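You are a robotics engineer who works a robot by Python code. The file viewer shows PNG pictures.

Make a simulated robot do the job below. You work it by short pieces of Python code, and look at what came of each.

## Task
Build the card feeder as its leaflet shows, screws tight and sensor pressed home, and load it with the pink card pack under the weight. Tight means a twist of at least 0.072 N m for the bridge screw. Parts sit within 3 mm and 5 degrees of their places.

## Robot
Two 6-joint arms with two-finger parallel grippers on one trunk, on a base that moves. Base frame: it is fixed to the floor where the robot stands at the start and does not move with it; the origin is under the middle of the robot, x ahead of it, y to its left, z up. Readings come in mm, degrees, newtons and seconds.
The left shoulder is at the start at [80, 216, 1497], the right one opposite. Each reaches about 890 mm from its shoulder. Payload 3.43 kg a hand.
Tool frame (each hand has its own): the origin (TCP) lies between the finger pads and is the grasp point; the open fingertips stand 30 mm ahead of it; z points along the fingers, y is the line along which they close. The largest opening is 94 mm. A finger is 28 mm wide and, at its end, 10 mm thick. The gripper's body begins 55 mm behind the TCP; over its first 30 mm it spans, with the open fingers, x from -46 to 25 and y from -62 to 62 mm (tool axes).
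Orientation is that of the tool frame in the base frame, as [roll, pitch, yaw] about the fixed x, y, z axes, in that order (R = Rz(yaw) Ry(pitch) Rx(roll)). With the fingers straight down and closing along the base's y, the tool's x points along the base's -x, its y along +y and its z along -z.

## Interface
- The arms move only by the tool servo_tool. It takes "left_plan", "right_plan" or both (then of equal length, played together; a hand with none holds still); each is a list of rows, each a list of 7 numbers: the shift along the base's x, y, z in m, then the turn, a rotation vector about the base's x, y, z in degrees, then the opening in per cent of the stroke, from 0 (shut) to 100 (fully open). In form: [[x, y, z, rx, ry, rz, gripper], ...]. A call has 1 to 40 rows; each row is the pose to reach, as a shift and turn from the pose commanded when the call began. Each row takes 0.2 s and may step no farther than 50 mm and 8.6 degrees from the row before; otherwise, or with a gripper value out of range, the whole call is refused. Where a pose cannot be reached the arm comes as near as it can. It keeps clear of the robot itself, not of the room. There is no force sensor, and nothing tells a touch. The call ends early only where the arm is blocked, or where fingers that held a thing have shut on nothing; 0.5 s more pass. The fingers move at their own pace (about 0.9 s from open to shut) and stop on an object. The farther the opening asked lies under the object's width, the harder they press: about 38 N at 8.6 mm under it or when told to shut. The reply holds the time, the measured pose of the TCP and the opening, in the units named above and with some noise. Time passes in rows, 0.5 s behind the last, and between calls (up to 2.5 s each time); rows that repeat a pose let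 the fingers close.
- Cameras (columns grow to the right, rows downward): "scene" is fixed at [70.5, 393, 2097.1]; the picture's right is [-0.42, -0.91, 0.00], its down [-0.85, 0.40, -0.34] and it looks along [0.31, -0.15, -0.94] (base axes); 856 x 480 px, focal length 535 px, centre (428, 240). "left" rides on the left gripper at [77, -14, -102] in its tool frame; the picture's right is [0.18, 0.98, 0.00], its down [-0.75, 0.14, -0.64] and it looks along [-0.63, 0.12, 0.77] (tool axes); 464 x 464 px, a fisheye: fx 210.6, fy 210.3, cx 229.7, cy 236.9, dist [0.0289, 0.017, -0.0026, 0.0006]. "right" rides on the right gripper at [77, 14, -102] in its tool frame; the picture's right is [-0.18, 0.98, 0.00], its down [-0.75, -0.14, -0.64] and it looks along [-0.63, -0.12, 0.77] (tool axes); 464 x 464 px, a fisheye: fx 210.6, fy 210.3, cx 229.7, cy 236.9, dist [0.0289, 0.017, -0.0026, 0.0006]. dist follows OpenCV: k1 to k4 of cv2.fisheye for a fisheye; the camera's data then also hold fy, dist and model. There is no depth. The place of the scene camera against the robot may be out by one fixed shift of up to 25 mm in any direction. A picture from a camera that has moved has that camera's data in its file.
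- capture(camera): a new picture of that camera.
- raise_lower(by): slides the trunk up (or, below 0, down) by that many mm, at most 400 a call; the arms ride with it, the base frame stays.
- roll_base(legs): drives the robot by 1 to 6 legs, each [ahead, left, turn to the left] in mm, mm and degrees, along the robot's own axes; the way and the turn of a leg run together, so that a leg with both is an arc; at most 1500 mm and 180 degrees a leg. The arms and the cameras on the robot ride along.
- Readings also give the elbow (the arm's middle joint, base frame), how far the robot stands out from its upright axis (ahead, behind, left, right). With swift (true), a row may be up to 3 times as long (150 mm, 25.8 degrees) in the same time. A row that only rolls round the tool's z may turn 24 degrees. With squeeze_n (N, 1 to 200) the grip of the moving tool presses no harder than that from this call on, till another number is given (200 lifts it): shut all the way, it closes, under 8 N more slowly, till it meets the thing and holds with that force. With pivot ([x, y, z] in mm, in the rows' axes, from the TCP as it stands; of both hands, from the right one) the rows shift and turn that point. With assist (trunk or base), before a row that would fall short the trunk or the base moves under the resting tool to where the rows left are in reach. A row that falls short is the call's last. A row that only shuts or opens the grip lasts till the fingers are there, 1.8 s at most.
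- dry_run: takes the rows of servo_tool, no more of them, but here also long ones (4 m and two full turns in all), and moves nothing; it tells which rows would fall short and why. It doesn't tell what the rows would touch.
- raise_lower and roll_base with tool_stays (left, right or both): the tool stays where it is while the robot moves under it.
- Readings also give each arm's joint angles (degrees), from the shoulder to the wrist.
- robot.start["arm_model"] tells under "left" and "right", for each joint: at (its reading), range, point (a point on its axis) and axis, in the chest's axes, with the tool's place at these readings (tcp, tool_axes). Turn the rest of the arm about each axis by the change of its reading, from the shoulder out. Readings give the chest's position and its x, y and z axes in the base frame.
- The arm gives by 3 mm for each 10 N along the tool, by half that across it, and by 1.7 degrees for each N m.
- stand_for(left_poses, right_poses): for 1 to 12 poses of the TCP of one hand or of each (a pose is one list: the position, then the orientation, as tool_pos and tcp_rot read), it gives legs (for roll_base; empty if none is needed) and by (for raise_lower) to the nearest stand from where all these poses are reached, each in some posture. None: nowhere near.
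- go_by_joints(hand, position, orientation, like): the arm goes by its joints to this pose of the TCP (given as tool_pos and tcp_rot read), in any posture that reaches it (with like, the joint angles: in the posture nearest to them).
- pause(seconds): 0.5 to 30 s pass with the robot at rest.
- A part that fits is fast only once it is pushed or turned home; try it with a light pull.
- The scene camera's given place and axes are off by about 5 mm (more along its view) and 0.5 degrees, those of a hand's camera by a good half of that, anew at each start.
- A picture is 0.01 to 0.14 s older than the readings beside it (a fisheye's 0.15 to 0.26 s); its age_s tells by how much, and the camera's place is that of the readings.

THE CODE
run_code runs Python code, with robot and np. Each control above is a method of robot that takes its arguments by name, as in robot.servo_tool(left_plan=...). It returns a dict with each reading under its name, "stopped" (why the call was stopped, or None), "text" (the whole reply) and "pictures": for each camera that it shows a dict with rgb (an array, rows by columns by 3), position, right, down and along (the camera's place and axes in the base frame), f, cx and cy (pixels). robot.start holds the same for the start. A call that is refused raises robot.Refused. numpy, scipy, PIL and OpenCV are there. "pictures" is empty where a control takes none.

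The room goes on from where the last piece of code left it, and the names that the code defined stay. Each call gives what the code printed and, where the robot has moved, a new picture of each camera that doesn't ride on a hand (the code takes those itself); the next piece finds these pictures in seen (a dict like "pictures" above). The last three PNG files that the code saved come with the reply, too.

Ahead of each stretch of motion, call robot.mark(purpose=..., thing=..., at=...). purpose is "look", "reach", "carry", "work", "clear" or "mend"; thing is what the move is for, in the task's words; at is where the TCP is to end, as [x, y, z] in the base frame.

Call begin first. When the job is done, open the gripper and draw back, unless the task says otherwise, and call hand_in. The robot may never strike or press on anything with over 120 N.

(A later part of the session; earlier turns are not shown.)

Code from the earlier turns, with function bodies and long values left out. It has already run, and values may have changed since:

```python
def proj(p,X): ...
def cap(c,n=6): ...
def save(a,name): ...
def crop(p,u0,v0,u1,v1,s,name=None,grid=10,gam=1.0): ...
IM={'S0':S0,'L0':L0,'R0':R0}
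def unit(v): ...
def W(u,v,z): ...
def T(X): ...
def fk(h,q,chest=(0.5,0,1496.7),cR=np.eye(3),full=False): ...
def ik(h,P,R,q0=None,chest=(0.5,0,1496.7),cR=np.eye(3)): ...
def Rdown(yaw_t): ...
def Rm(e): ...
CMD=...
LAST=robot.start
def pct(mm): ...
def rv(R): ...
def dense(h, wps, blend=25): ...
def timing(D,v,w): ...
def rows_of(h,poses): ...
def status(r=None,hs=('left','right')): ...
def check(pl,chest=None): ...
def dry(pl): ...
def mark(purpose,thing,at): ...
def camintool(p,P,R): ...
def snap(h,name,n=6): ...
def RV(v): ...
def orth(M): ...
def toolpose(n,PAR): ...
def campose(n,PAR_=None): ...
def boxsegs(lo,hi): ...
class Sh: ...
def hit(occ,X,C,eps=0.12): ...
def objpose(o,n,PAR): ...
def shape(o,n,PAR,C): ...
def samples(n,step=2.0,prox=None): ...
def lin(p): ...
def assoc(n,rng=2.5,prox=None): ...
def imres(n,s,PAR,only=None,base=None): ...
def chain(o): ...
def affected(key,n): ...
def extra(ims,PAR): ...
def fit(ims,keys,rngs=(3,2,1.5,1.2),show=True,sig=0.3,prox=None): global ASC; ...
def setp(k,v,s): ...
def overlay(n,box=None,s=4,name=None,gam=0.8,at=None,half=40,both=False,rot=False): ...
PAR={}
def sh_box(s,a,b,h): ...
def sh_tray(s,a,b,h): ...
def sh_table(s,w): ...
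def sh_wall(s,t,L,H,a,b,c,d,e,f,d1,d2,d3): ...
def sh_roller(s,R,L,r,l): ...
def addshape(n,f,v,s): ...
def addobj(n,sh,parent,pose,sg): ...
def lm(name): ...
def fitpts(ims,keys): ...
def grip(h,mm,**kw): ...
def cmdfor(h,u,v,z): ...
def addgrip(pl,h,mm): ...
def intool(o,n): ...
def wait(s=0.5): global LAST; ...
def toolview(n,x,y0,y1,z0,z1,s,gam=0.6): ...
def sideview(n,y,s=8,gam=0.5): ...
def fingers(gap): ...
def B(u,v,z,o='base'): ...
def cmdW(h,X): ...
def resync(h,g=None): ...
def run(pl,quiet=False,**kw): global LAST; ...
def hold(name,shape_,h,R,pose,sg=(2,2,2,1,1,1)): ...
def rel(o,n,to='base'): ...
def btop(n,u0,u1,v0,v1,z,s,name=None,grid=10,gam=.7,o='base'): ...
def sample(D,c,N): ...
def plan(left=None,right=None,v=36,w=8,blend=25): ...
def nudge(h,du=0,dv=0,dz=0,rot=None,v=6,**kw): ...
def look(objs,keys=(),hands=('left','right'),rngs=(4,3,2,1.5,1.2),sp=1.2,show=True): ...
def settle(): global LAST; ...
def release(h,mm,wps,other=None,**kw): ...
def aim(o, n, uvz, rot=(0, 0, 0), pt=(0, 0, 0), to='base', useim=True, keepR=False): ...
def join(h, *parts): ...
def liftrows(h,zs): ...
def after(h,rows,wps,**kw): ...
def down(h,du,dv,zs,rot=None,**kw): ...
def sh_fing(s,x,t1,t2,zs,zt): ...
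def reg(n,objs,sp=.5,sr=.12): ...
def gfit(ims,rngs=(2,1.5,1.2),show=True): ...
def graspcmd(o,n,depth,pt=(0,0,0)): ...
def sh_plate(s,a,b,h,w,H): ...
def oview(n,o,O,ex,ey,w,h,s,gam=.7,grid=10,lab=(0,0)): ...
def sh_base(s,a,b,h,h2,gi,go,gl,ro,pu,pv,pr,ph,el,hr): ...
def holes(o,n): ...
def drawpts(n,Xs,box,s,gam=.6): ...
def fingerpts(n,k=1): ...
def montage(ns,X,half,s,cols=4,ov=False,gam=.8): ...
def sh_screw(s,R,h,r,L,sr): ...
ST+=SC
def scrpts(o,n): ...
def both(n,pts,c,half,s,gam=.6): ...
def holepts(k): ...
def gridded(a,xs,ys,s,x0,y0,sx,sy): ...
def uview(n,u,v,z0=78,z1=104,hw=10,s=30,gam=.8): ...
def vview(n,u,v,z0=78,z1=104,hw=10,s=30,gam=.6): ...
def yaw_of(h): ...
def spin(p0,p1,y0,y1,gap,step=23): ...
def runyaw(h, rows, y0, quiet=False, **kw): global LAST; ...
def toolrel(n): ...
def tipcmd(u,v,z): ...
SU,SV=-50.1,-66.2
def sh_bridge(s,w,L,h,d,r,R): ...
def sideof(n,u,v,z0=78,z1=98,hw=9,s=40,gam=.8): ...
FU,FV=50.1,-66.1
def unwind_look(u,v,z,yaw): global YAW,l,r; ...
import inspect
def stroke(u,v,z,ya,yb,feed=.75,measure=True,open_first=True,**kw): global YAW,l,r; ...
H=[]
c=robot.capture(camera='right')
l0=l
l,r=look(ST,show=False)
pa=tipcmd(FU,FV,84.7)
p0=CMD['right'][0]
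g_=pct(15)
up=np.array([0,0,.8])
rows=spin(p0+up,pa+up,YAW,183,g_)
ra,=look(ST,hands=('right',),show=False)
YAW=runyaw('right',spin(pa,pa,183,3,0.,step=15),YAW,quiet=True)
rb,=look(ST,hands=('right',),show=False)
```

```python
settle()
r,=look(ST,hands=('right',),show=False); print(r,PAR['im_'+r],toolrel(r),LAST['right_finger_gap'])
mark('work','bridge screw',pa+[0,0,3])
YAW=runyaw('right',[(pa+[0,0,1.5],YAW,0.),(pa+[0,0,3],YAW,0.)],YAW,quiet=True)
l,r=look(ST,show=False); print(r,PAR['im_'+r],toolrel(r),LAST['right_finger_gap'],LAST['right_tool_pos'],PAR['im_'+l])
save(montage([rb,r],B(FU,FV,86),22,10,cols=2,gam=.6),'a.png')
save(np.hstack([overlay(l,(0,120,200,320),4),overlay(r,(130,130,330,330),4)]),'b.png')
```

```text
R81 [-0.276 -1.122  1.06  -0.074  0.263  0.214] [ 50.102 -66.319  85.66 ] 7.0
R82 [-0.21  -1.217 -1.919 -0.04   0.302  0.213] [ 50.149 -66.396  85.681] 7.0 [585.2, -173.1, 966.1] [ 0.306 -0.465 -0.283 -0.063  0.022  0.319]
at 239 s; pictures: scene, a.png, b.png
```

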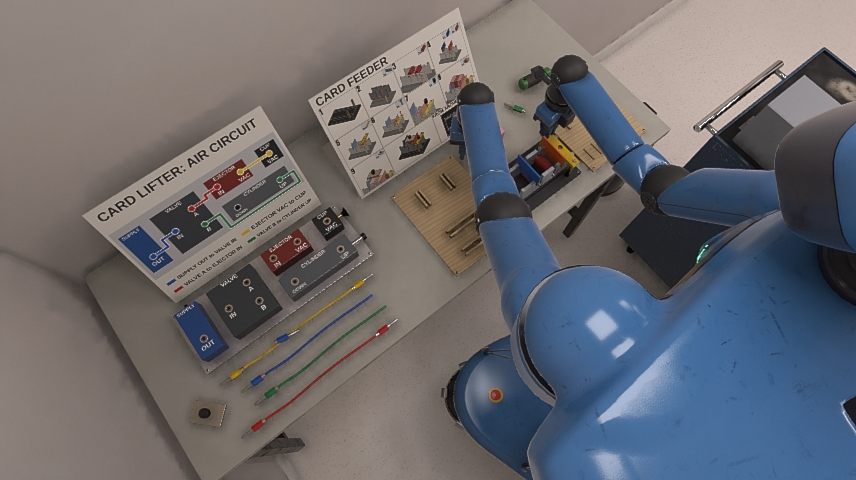

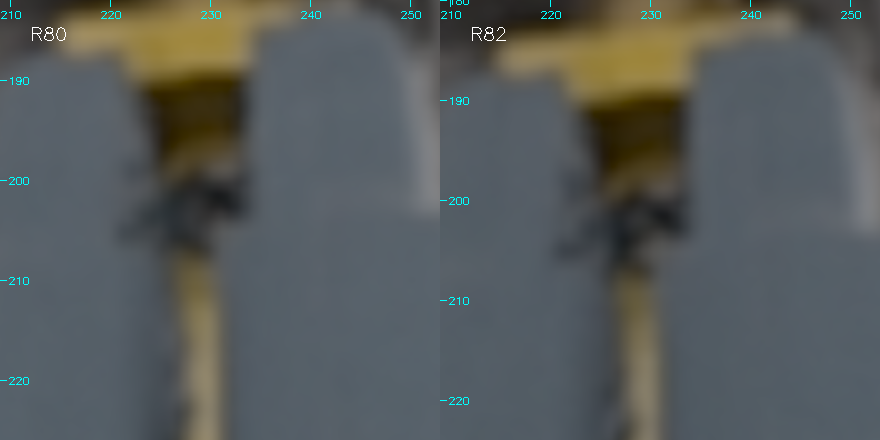

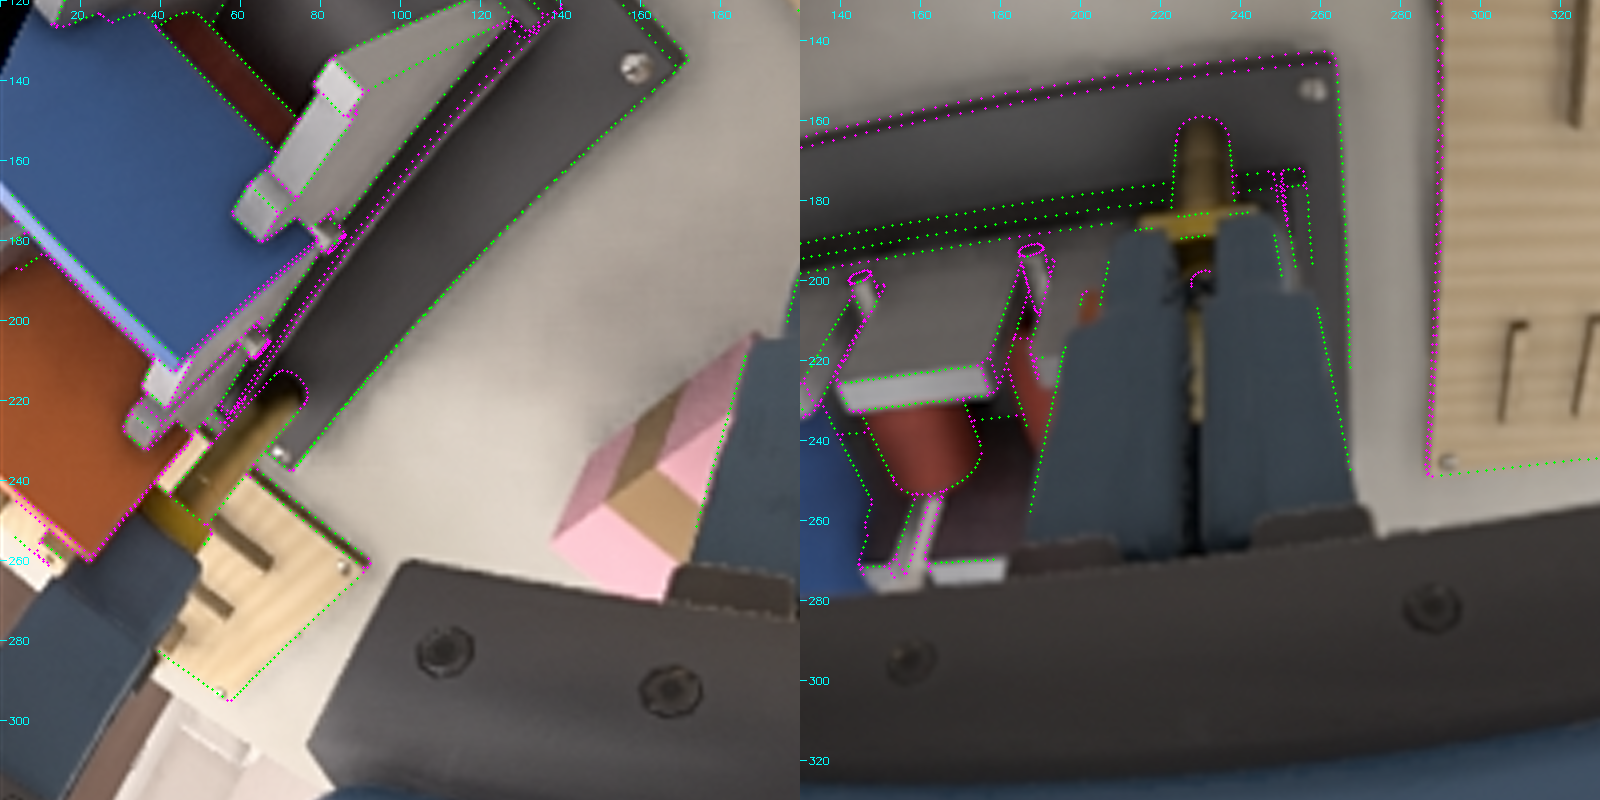

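```python
YAW=runyaw('right',[(pa+[0,0,5],YAW,0.),(pa+[0,0,6.8],YAW,0.)],YAW,quiet=True); settle()
r,=look(ST,hands=('right',),show=False); print(r,PAR['im_'+r],toolrel(r),LAST['right_finger_gap'],LAST['right_tool_pos'],LAST['right_joint angles'])
save(montage(['R81','R82',r],B(FU,FV,86),22,10,cols=3,gam=.6),'a.png')
```

```text
R83 [-0.198 -1.321 -5.574  0.161  0.401  0.254] [ 50.109 -66.397  85.827] 7.0 [585.3, -173.3, 966.1] [-4.7, 25.1, 0.0, 69.4, 0.2, -94.9, 168.7]
at 240 s; pictures: scene, a.png
```

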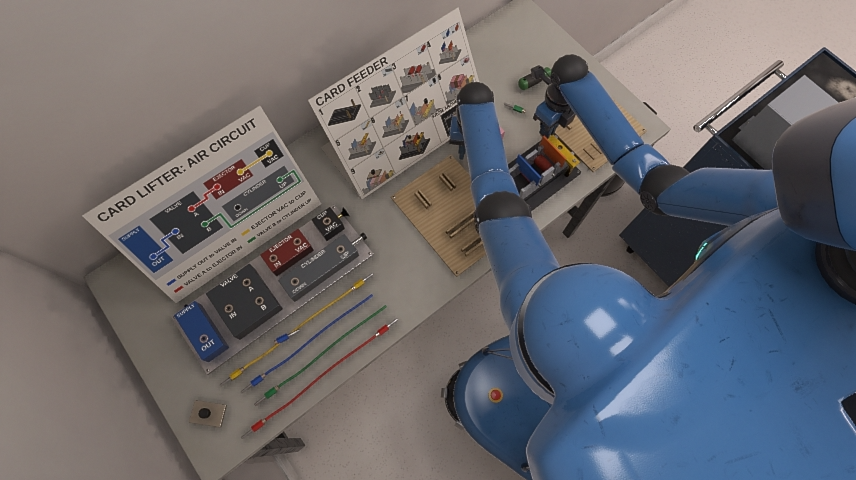

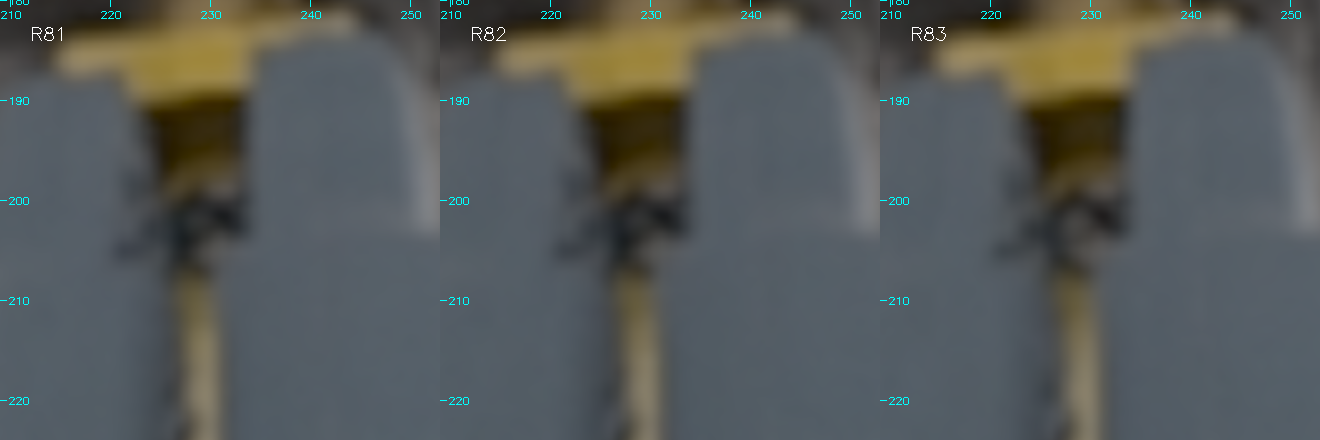

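```python
mark('clear','bridge screw',pa+[0,0,1])
YAW=runyaw('right',[(pa+[0,0,3.5],YAW,0.),(pa+[0,0,.3],YAW,0.),(pa+[0,0,.3],YAW,pct(15))],YAW,quiet=True); settle()
l,r=look(ST,['p_bridge'],show=False); print(r,PAR['im_'+r],toolrel(r),LAST['right_finger_gap'],LAST['right_joint angles'],PAR['p_bridge'])
def headtop(n,u,v,z=87,hw=7,s=40,gam=.6):
    return oview(n,'base',(u+hw,v+hw,z),(0,-1,0),(-1,0,0),2*hw,2*hw,s,gam,grid=2)
save(np.hstack([headtop('R78',FU,FV),headtop(r,FU,FV)]),'a.png')
for n in IM:
    if n[0]=='R' and n[1:].isdigit() and int(n[1:])>=44 and 'im_'+n in PAR:
        Rr=IM[n]['cmd'][1]; y=np.degrees(np.arctan2(*T(Rr[:,0])[[1,0]]))%360
        print(n,'yaw %.0f'%y,'gap',IM[n]['gap'],PAR['im_'+n],toolrel(n))
```

```text
R84 [-0.108 -1.522  2.067 -0.177  0.012  0.258] [ 50.398 -66.773  86.967] 15.1 [-4.8, 25.0, 0.0, 69.7, -0.1, -94.5, 168.8] [ -0.129 -66.18   83.892   0.      0.007  90.235]
R44 yaw 180 gap 15.2 [ 0.274 -0.172  0.539  0.21   0.085 -0.034] [-49.281 -65.957  86.76 ]
R45 yaw 270 gap 15.2 [-0.604  0.079  0.042  0.131  0.096  0.017] [-50.906 -66.016  88.762]
R46 yaw 336 gap 7.6 [ 0.114 -0.062 -0.346  0.031  0.346  0.03 ] [-50.278 -66.306  87.175]
R47 yaw 3 gap 7.6 [-0.078 -0.501 -0.039  0.054 -0.184 -0.336] [-50.217 -66.722  86.183]
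R48 yaw 3 gap 7.6 [ 0.018 -0.082 -2.468  0.159 -0.043 -0.307] [-50.191 -66.249  86.354]
R49 yaw 336 gap 7.9 [-0.151 -0.423  0.638  0.182  0.245  0.131] [-50.493 -66.588  87.76 ]
R50 yaw 3 gap 7.8 [-0.181 -0.526  0.711  0.157 -0.111 -0.216] [-50.357 -66.693  87.082]
R51 yaw 336 gap 7.4 [ 0.794 -0.677  0.824  0.083  0.255  0.247] [-49.554 -66.897  87.745]
R52 yaw 3 gap 7.4 [ 0.762 -0.391  1.053 -0.105 -0.242 -0.245] [-49.346 -66.697  87.224]
R53 yaw 3 gap 7.4 [ 0.843  0.122  1.165 -0.13  -0.221 -0.223] [-49.275 -66.198  87.337]
R54 yaw 180 gap 19.4 [-0.604 -0.4    0.177  0.075 -0.072  0.153] [ -38.08  -178.963   59.074]
R55 yaw 225 gap 19.4 [-0.085 -0.221  0.824  0.072  0.052 -0.047] [  -4.897 -290.725   32.527]
R56 yaw 225 gap 7.8 [-0.274 -0.645  0.783  0.081  0.08  -0.067] [  -5.002 -290.944   19.786]
R57 yaw 336 gap 7.8 [-0.939 -0.306  0.287  0.078  0.096 -0.023] [ 48.682 -66.594 103.27 ]
R58 yaw 336 gap 7.8 [-0.21  -0.889 -0.083  0.105  0.096 -0.025] [ 50.61  -66.772  98.899]
R59 yaw 336 gap 7.8 [-0.316 -1.695  0.393  0.087  0.145 -0.011] [ 50.176 -67.285  95.776]
R60 yaw 336 gap 7.8 [-0.742 -0.774  0.176  0.098  0.157 -0.027] [ 50.252 -65.759  89.259]
R61 yaw 336 gap 7.8 [-0.574 -1.48   0.169  0.071  0.083 -0.054] [ 50.853 -66.782  86.952]
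R62 yaw 3 gap 7.8 [ 0.001 -1.122 -0.073  0.07   0.039 -0.071] [ 51.135 -66.414  85.71 ]
R63 yaw 3 gap 7.8 [ 0.    -1.11  -2.233  0.118  0.098  0.043] [ 51.104 -66.377  85.75 ]
R64 yaw 336 gap 7.2 [-1.234 -0.689  0.428 -0.286  0.269 -0.03 ] [ 49.161 -66.001  86.528]
R65 yaw 3 gap 7.2 [-1.005 -1.252  0.474 -0.307 -0.028 -0.187] [ 49.522 -66.566  85.924]
R66 yaw 88 gap 15.7 [-0.998  0.009 -0.357 -0.039  0.083  0.103] [ 49.423 -65.189  88.543]
R67 yaw 336 gap 7.7 [-0.646 -1.146  0.605 -0.086  0.207  0.24 ] [ 49.778 -66.359  86.405]
R68 yaw 3 gap 7.6 [-0.516 -1.242  0.751 -0.087  0.059 -0.024] [ 49.967 -66.444  85.901]
R70 yaw 88 gap 14.6 [-0.009  0.555  0.172 -0.169 -0.109 -0.153] [ 50.513 -64.715  88.572]
R71 yaw 336 gap 7.6 [-1.066 -1.082  0.287 -0.239  0.112  0.279] [ 49.408 -66.372  85.487]
R72 yaw 3 gap 7.7 [-0.371 -1.251  0.909 -0.059 -0.166 -0.235] [ 50.229 -66.441  85.559]
R73 yaw 3 gap 7.7 [-0.368 -1.256  0.915 -0.06  -0.168 -0.238] [ 50.233 -66.446  85.566]
R74 yaw 3 gap 7.7 [-0.371 -1.254  0.923 -0.059 -0.169 -0.238] [ 50.23  -66.444  85.573]
R75 yaw 3 gap 7.7 [-0.367 -1.249  0.915 -0.06  -0.167 -0.237] [ 50.233 -66.439  85.566]
R77 yaw 3 gap 14.5 [-0.218 -0.166  0.583  0.024  0.02  -0.054] [ 50.291 -65.313  85.233]
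R78 yaw 3 gap 14.5 [ 0.177 -1.46   1.098 -0.017  0.035 -0.038] [ 50.672 -66.63   85.748]
R79 yaw 183 gap 7.2 [ 0.029 -0.942  1.02   0.359 -0.026 -0.102] [ 50.527 -66.     85.62 ]
R80 yaw 3 gap 7.0 [ 0.679 -1.44   0.737 -0.048  0.158  0.209] [ 51.111 -66.627  85.337]
R81 yaw 3 gap 7.0 [-0.276 -1.122  1.06  -0.074  0.263  0.214] [ 50.102 -66.319  85.66 ]
R82 yaw 3 gap 7.0 [-0.21  -1.217 -1.919 -0.04   0.302  0.213] [ 50.149 -66.396  85.681]
R83 yaw 3 gap 7.0 [-0.198 -1.321 -5.574  0.161  0.401  0.254] [ 50.109 -66.397  85.827]
R84 yaw 3 gap 15.1 [-0.108 -1.522  2.067 -0.177  0.012  0.258] [ 50.398 -66.773  86.967]
at 242 s; pictures: scene, a.png
```

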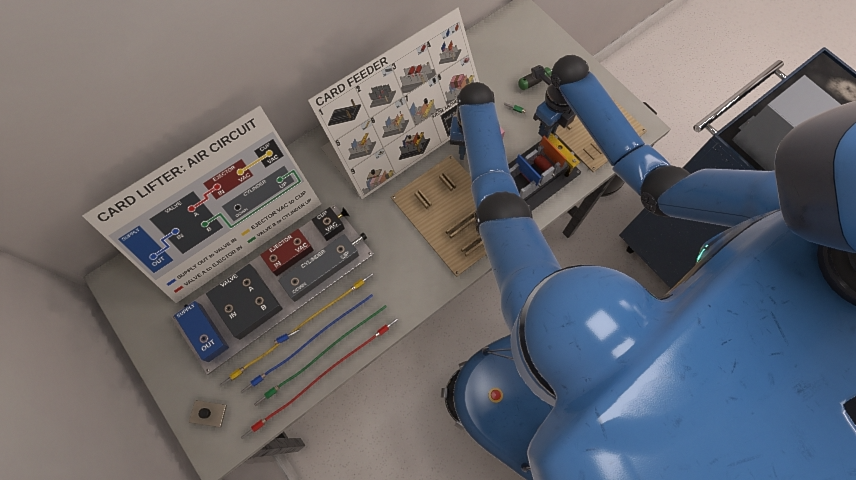

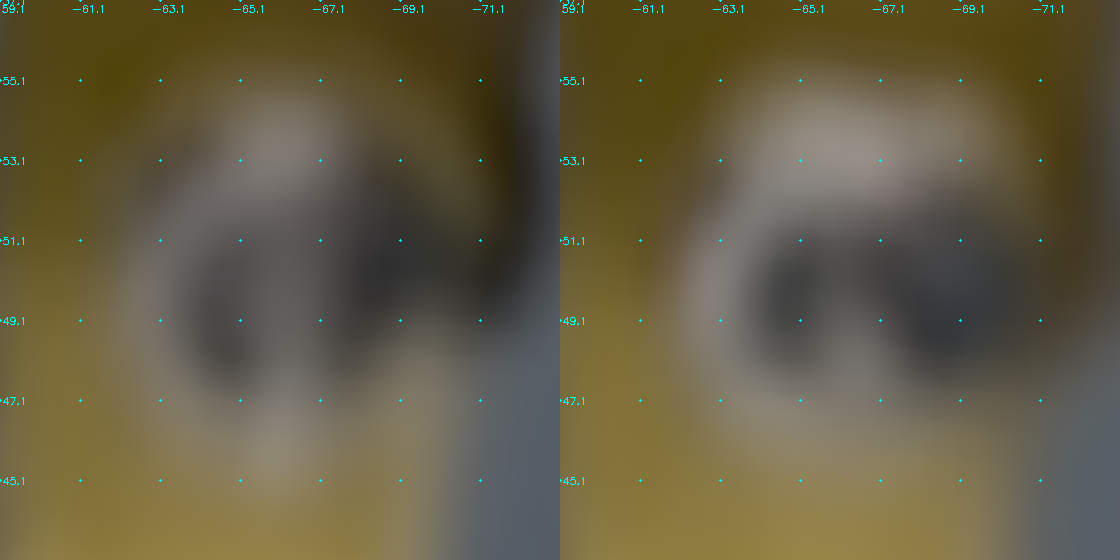

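```python
mark('work','bridge screw',tipcmd(FU,FV,84.7))
unwind_look(FU,FV,88.5,88); lA,rA=l,r
ra,rb=stroke(FU,FV,84.7,238,88,feed=0,open_first=False)
print(PAR['im_'+ra],PAR['im_'+rb])
mark('clear','bridge screw',tipcmd(FU,FV,88.5))
YAW=runyaw('right',[(CMD['right'][0],YAW,pct(15)),(tipcmd(FU,FV,88.5),YAW,pct(15))],YAW,quiet=True); settle()
lB,rB=look(ST,['p_bridge'],show=False); print(toolrel(rB),PAR['im_'+rB])
save(np.vstack([np.hstack([headtop(n,FU,FV,s=26,gam=.9) for n in ['R66','R70',rA,rB]]),np.hstack([sideof(n,FU,FV,81,95,7,26) for n in ['L66','L70',lA,lB]])]),'a.png')
```

```text
[ 50.922 -66.069  89.066] [ 0.346 -0.828  0.666 -0.11  -0.225 -0.033] [ -0.22  -65.786  83.945   0.001   0.015  89.773]
R86 R87 [ 50.061 -65.668  85.131] [ 50.299 -66.806  85.54 ] sank -0.41 im [-0.198 -1.606  0.94  -0.036 -0.078 -0.135] gap 7.9 7.1 bridge [ -0.236 -65.653  84.106  89.717]
[-0.345 -0.544  0.531  0.219  0.236  0.096] [-0.198 -1.606  0.94  -0.036 -0.078 -0.135]
[ 50.399 -66.453  88.895] [-0.09  -1.255  0.495 -0.03  -0.059 -0.08 ]
elevation 25.2
elevation 25.2
elevation 25.2
elevation 25.2
at 251 s; pictures: scene, a.png
```

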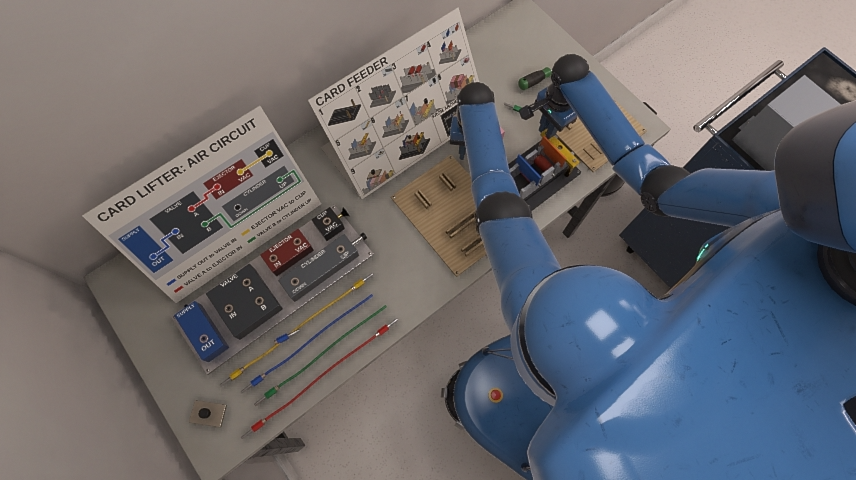

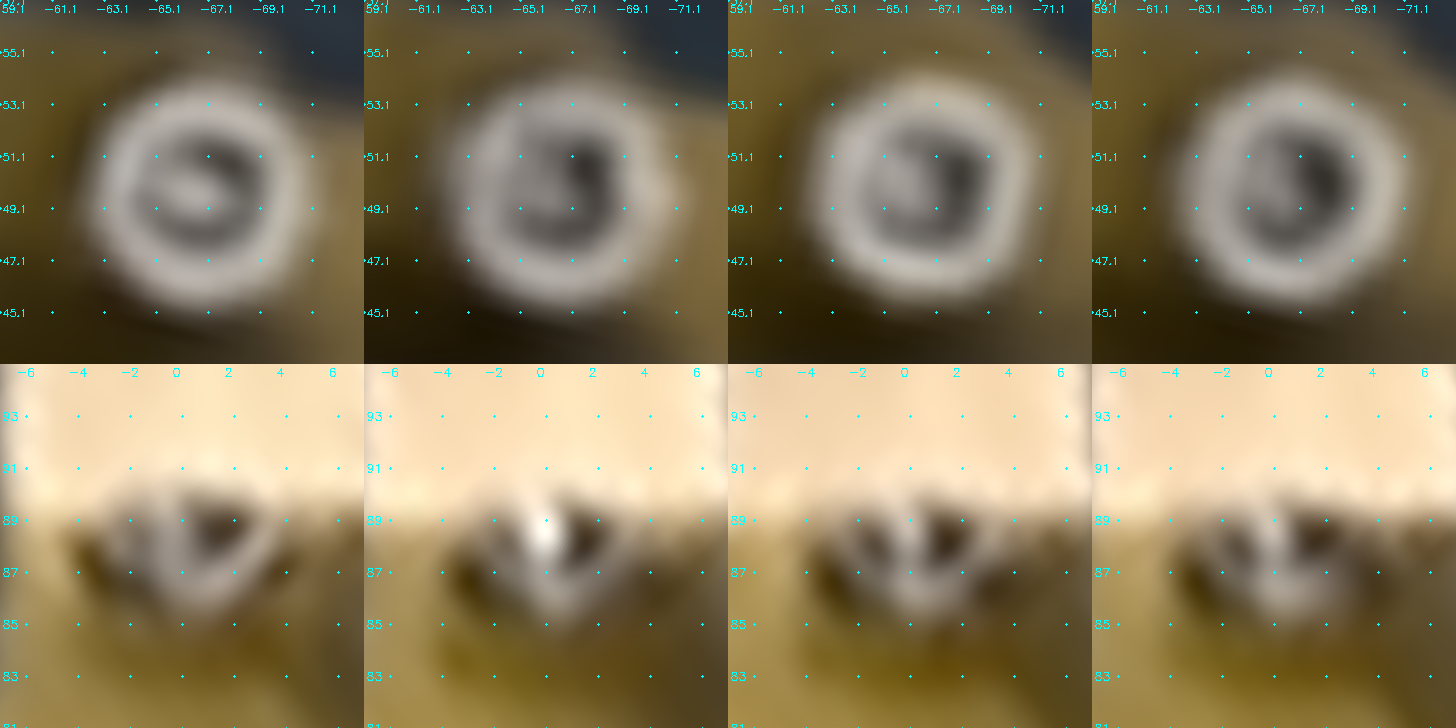

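```python
BIAS=np.array([.2,-.4,.5])
p0=CMD['right'][0]; p1=tipcmd(SU,SV,92.6)
ts=[.04,.17,.38,.62,.83,.96,1.]
rows=[]
for i,t in enumerate(ts):
    p=p0+(p1-p0)*t+W(0,-12,0)*np.sin(np.pi*t)+np.array([0,0,[5,8,8,7,5,2.5,0][i]])
    rows.append((p,88+8.*(i+1)-3,pct(15)))
y1=rows[-1][1]; pa=tipcmd(SU,SV,86.6)
rows+=spin(p1,pa,y1,336,pct(15))
print([np.round(T(x[0]-B(0,0,29.5)),1).tolist()+[round(x[1])] for x in rows])
pl_=[[*((p-p0)/1000).tolist(),0.,0.,float(y-YAW),float(g)] for p,y,g in rows]
print(robot.dry_run(right_plan=pl_)['text'][:400])
```

```text
[[46.7, -65.9, 94.5, 93], [33.6, -70.6, 98.0, 101], [12.4, -75.9, 98.7, 109], [-11.8, -76.2, 98.6, 117], [-32.9, -71.4, 97.4, 125], [-46.0, -66.9, 95.4, 133], [-50.1, -65.4, 93.0, 141], [-50.1, -65.4, 92.6, 154], [-50.1, -65.4, 92.0, 176], [-50.1, -65.4, 91.3, 197], [-50.1, -65.4, 90.6, 219], [-50.1, -65.4, 90.0, 241], [-50.1, -65.4, 89.3, 262], [-50.1, -65.4, 88.6, 284], [-50.1, -65.4, 88.0, 306], [-50.1, -65.4, 87.3, 327], [-50.1, -65.4, 87.0, 336]]
every row is in reach
at 251 s; pictures: scene
```

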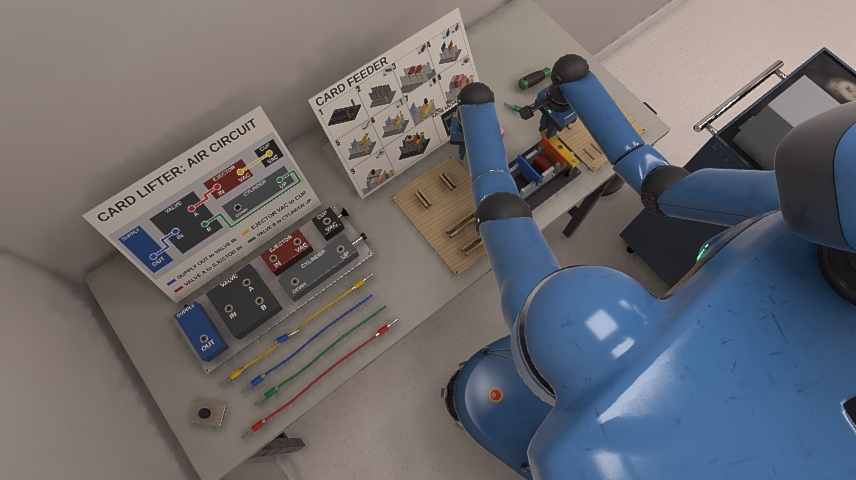

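```python
mark('reach','bridge screw',pa)
YAW=runyaw('right',rows+[(pa,336,0.)],YAW,quiet=True); settle()
ra,=look(ST,hands=('right',),show=False); print(toolrel(ra),PAR['im_'+ra],LAST['right_finger_gap'])
assert 6<LAST['right_finger_gap']<8.6
mark('work','bridge screw',pa-[0,0,.65])
YAW=runyaw('right',spin(pa,pa-[0,0,.65],336,3,0.),YAW,quiet=True); settle()
rb,=look(ST,hands=('right',),show=False); print(toolrel(rb),PAR['im_'+rb],LAST['right_finger_gap'],'sank',toolrel(ra)[2]-toolrel(rb)[2])
rc,rd=stroke(SU,SV,86.4,336,3,feed=.65)
save(montage([ra,rb,rc,rd],B(SU,SV,88),22,8,gam=.6),'a.png')
```

```text
[-50.812 -66.097  87.044] [-0.436 -0.402  0.944  0.139  0.212  0.25 ] 7.5
[-50.719 -66.332  86.382] [-0.382 -0.522  0.932 -0.106  0.1   -0.019] 7.5 sank 0.6614125796712642
R91 R92 [-50.337 -66.123  86.675] [-50.353 -66.18   85.904] sank 0.77 im [-0.197 -0.394  0.654 -0.056 -0.249 -0.155] gap 7.1 7.1 bridge [ -0.276 -65.917  84.263  89.497]
at 270 s; pictures: scene, a.png
```

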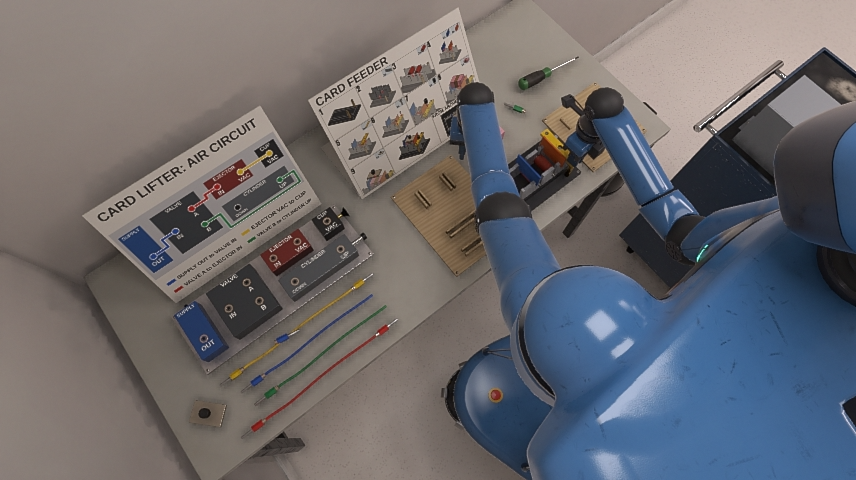

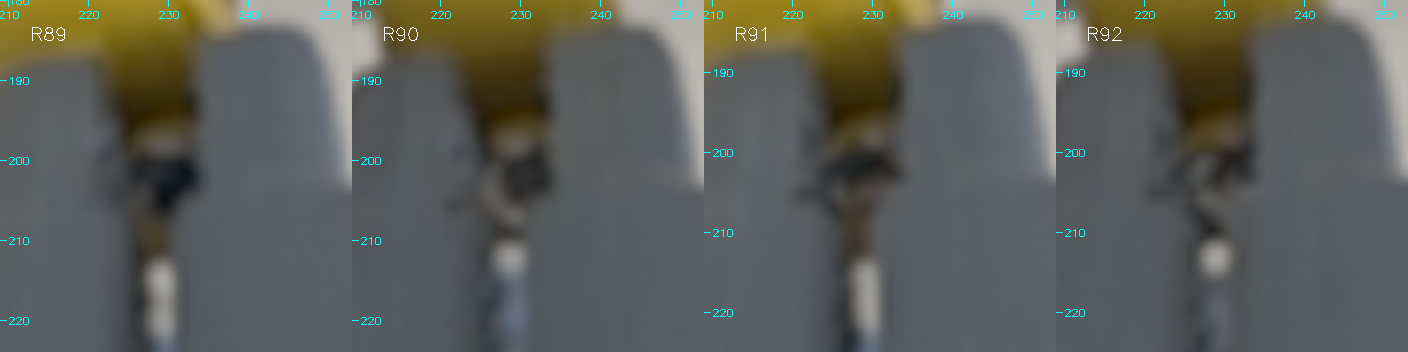

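```python
mark('work','bridge screw',tipcmd(SU,SV,85.7))
for z in (85.7,85.4):
    rc,rd=stroke(SU,SV,z,336,3,feed=0)
    if toolrel(rc)[2]-toolrel(rd)[2]<.2: break
save(montage([ra,rb,rc,rd],B(SU,SV,88),22,8,gam=.6),'a.png')
```

```text
R93 R94 [-50.019 -66.469  85.892] [-50.906 -66.359  85.499] sank 0.39 im [-0.569 -0.557  0.299 -0.092  0.1    0.183] gap 7.3 7.5 bridge [ -0.245 -65.903  84.106  89.453]
R95 R96 [-50.88  -66.074  86.378] [-50.277 -66.348  85.811] sank 0.57 im [ 0.007 -0.489  0.911 -0.196 -0.001  0.086] gap 7.4 7.5 bridge [ -0.252 -65.933  84.173  89.491]
at 289 s; pictures: scene, a.png
```

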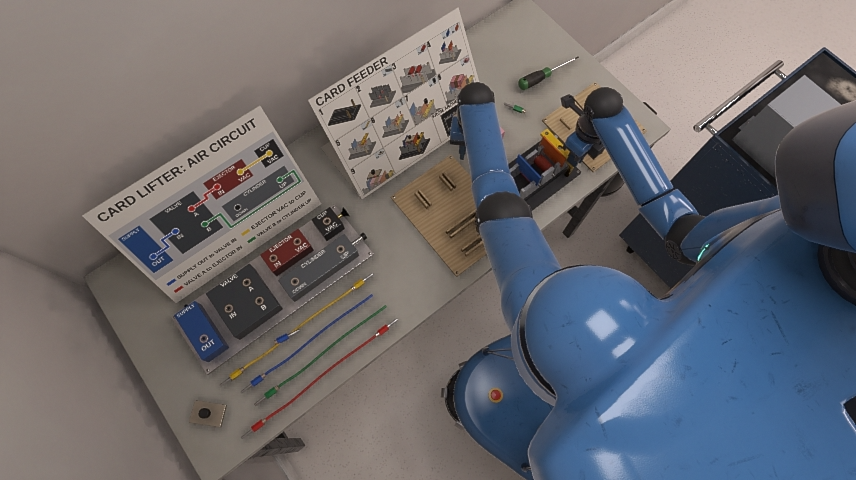

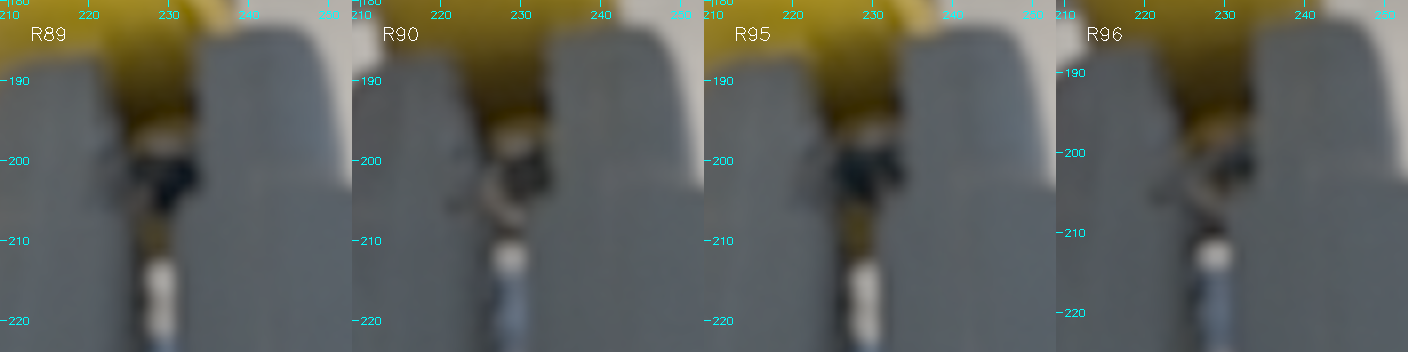

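```python
mark('clear','bridge screw',tipcmd(SU,SV,88.5))
unwind_look(SU,SV,88.5,88); lA2,rA2=l,r
save(np.vstack([np.hstack([headtop(rB,FU,FV,z=88,s=26,gam=.9),headtop(rA2,SU,SV,z=88,s=26,gam=.9),headtop(rB,SU,SV,z=88,s=26,gam=.9),headtop(rA2,FU,FV,z=88,s=26,gam=.9)])]),'a.png')
save(np.hstack([crop(IM[rA2],80,60,400,300,3,grid=0,gam=.7)]),'b.png')
save(montage([lB,lA2],B(SU,SV,88),25,10,cols=2,gam=.7),'c.png')
```

```text
[-50.865 -67.381  87.986] [-0.63  -1.501 -0.014 -0.2   -0.216  0.135] [ -0.068 -65.958  83.794   0.005   0.005  89.26 ]
at 291 s; pictures: scene, a.png, b.png, c.png
```

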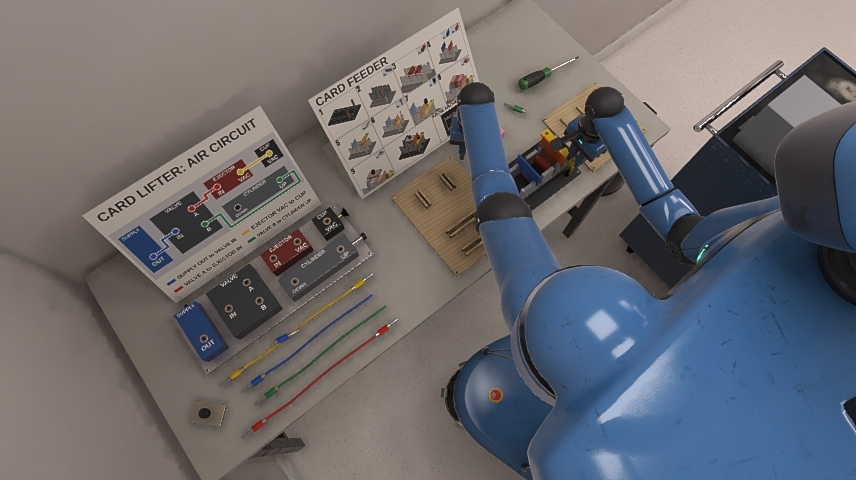

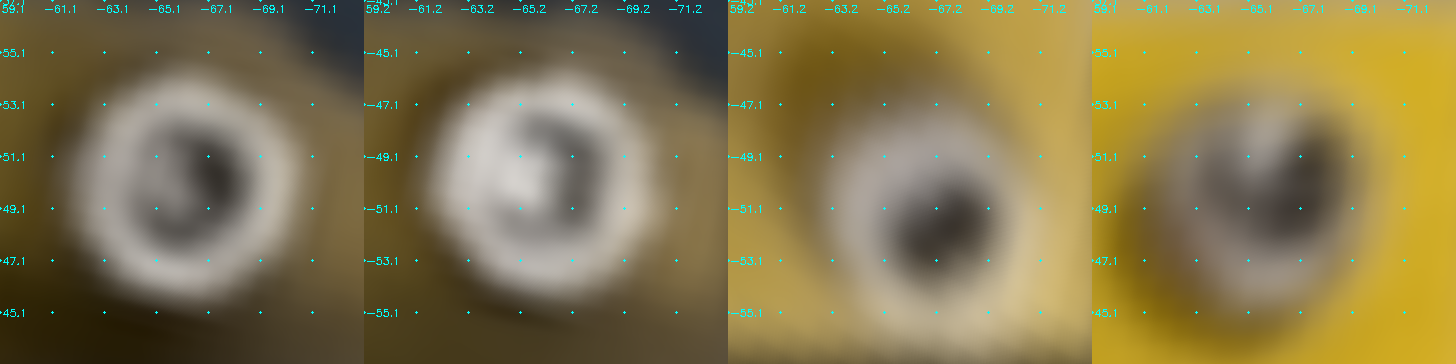

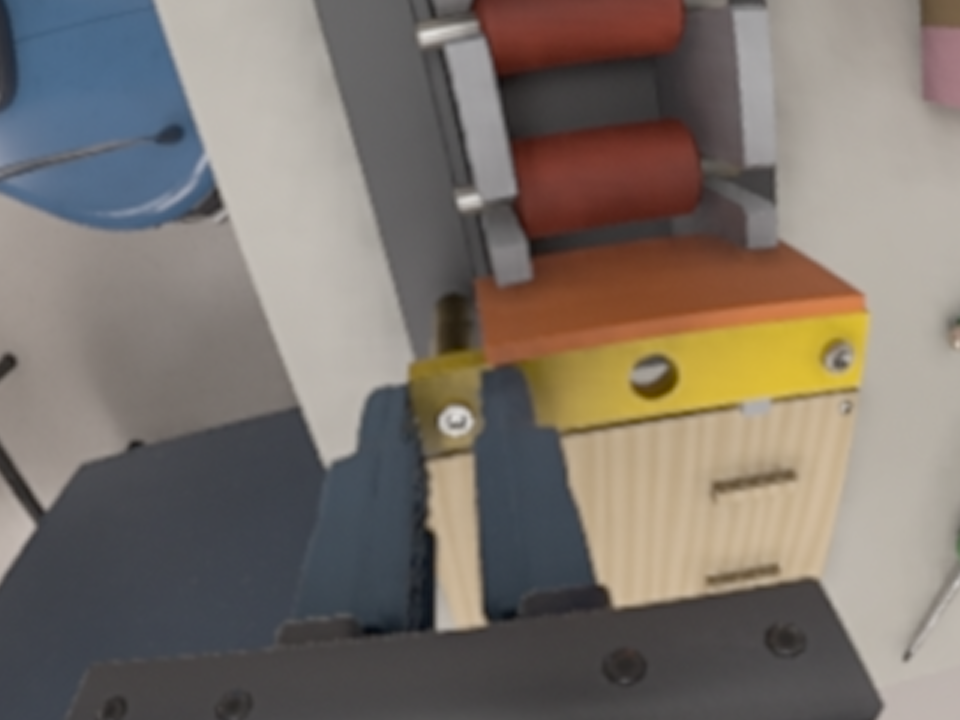

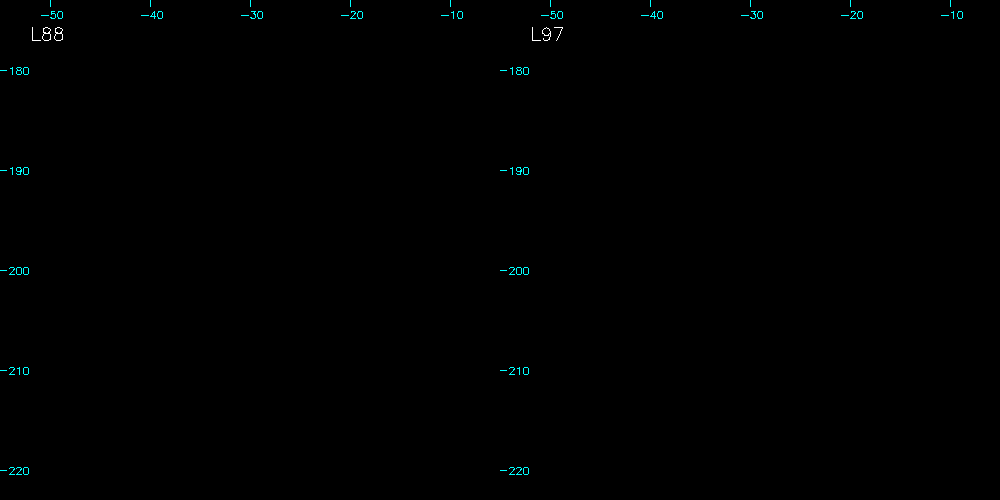

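```python
mark('work','bridge screw',tipcmd(SU,SV,85.8))
ra,rb=stroke(SU,SV,84.6,336,156,feed=-1.2,open_first=False)
print(PAR['im_'+ra],PAR['im_'+rb])
X=W(547,-522,900)
for n in IM:
    if n[0] in 'LR' and n[1:].isdigit() and 'im_'+n in PAR:
        q=campose(n); c=proj(q,X)
        if 15<c[0]<450 and 15<c[1]<450: print(n,np.round(c),round(np.linalg.norm(q['position']-X)),end='; ')
```

```text
R98 R99 [-50.604 -66.276  85.26 ] [-50.11  -65.874  85.428] sank -0.17 im [ 0.175 -0.102  0.128  0.113 -0.089 -0.156] gap 7.1 7.6 bridge [ -0.176 -67.944  84.153  89.849]
[-0.23  -0.472  1.16  -0.072  0.206  0.175] [ 0.175 -0.102  0.128  0.113 -0.089 -0.156]
L0 [ 51. 128.] 534; R0 [294. 281.] 350; L1 [ 43. 234.] 522; R1 [202. 248.] 288; L2 [214. 359.] 630; L3 [212. 381.] 613; L4 [212. 381.] 612; L5 [213. 378.] 614; L6 [213. 359.] 567; L7 [212. 378.] 610; L8 [213. 368.] 617; L9 [217. 341.] 400; R9 [202. 248.] 287; L10 [217. 341.] 395; R10 [202. 248.] 287; L11 [217. 342.] 397; R11 [202. 248.] 287; L12 [217. 349.] 391; R12 [202. 248.] 287; L13 [235. 379.] 622; R13 [202. 248.] 287; L14 [250. 341.] 409; R14 [202. 248.] 288; L15 [250. 350.] 403; R15 [202. 248.] 288; R16 [195. 297.] 235; R17 [192. 321.] 219; R18 [ 45. 265.] 395; R19 [ 30. 288.] 375; R20 [140. 321.] 246; R21 [ 61. 263.] 357; R22 [ 46. 287.] 337; R23 [213. 252.] 248; R24 [213. 252.] 248; R25 [213. 252.] 249; R26 [213. 252.] 248; L27 [ 37. 200.] 336; R27 [213. 252.] 248; L28 [ 25. 210.] 322; R28 [213. 252.] 248; L29 [ 35. 296.] 494; R29 [251. 311.] 259; L30 [ 35. 296.] 493; R30 [254. 335.] 244; L31 [ 35. 296.] 493; R31 [100. 287.] 350; L32 [ 35. 296.] 493; R32 [ 99. 291.] 348; L33 [ 35. 296.] 494; R33 [ 99. 291.] 347; L34 [ 35. 296.] 494; R34 [ 99. 290.] 347; L35 [ 35. 296.] 494; R35 [ 99. 291.] 347; L36 [ 35. 296.] 494; R36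 [252. 304.] 226; L37 [ 35. 296.] 493; R37 [252. 316.] 217; L38 [ 35. 296.] 494; R38 [103. 274.] 356; L39 [ 35. 296.] 494; R39 [102. 275.] 355; L40 [ 35. 296.] 493; R40 [101. 276.] 353; L41 [ 35. 296.] 493; R41 [100. 280.] 350; L42 [ 35. 296.] 494; R42 [100. 280.] 350; R43 [ 99. 281.] 349; R44 [ 99. 281.] 349; R54 [155. 287.] 262; L55 [ 31. 294.] 482; R55 [186. 270.] 183; L56 [ 31. 294.] 482; R56 [184. 282.] 175; L57 [ 31. 294.] 482; R57 [421.  57.] 264; L58 [ 31. 294.] 482; R58 [424.  59.] 261; L59 [ 31. 294.] 482; R59 [426.  59.] 259; L60 [ 31. 294.] 482; R60 [433.  58.] 255; L61 [ 31. 294.] 482; R61 [434.  59.] 253; L62 [ 31. 294.] 482; R62 [436. 161.] 281; L63 [ 31. 294.] 482; R63 [436. 162.] 281; R64 [433.  57.] 254; R65 [435. 159.] 281; L66 [ 31. 294.] 482; R66 [270. 308.] 348; R67 [434.  59.] 253; R68 [435. 160.] 281; L69 [ 31. 294.] 482; L70 [ 31. 294.] 482; R70 [270. 308.] 349; R71 [434.  59.] 253; R72 [436. 160.] 281; R73 [436. 160.] 281; R74 [436. 160.] 281; R75 [436. 160.] 281; L76 [ 31. 294.] 482; R77 [437. 161.] 281; L78 [ 31. 294.] 482; R78 [435. 161.] 281; R79 [ 54. 225.] 303; R80 [435. 162.] 281; R81 [435. 161.] 281; L82 [ 31. 294.] 482; R82 [435. 161.] 281; R83 [436. 162.] 281; L84 [ 31. 294.] 482; R84 [434. 161.] 282; L85 [ 31. 294.] 482; R85 [269. 308.] 348; R86 [34. 33.] 246; R87 [270. 309.] 345; L88 [ 31. 294.] 482; R88 [270. 308.] 347; L97 [ 31. 294.] 482; R97 [330. 297.] 360; R99 [158. 310.] 365;
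at 298 s; pictures: scene
```

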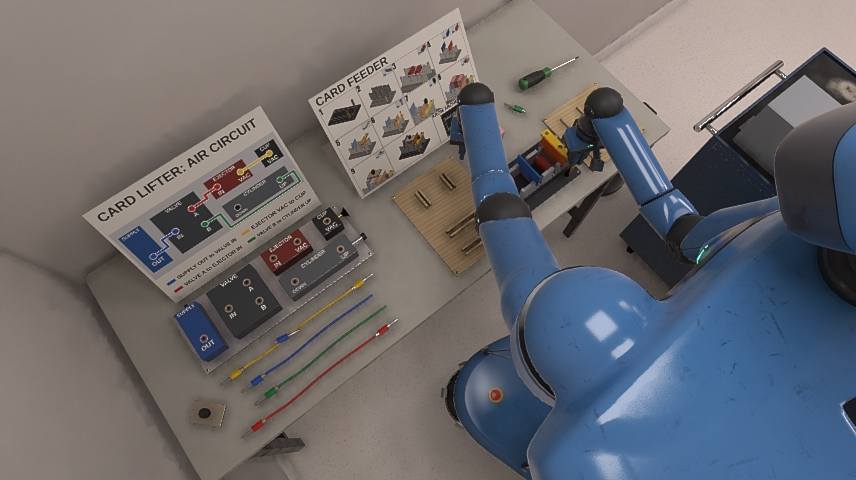

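```python
PAR['p_bridge'][:]=[-0.2,-66.1,84.0,0,0,89.8]
X=W(547,-522,895)
save(montage(['R0','R1','R23','R55','R56','R21','R61','R68','R79','L27','L29','R44'],X,30,6,gam=.6),'a.png')
```

```text
at 298 s; pictures: a.png
```

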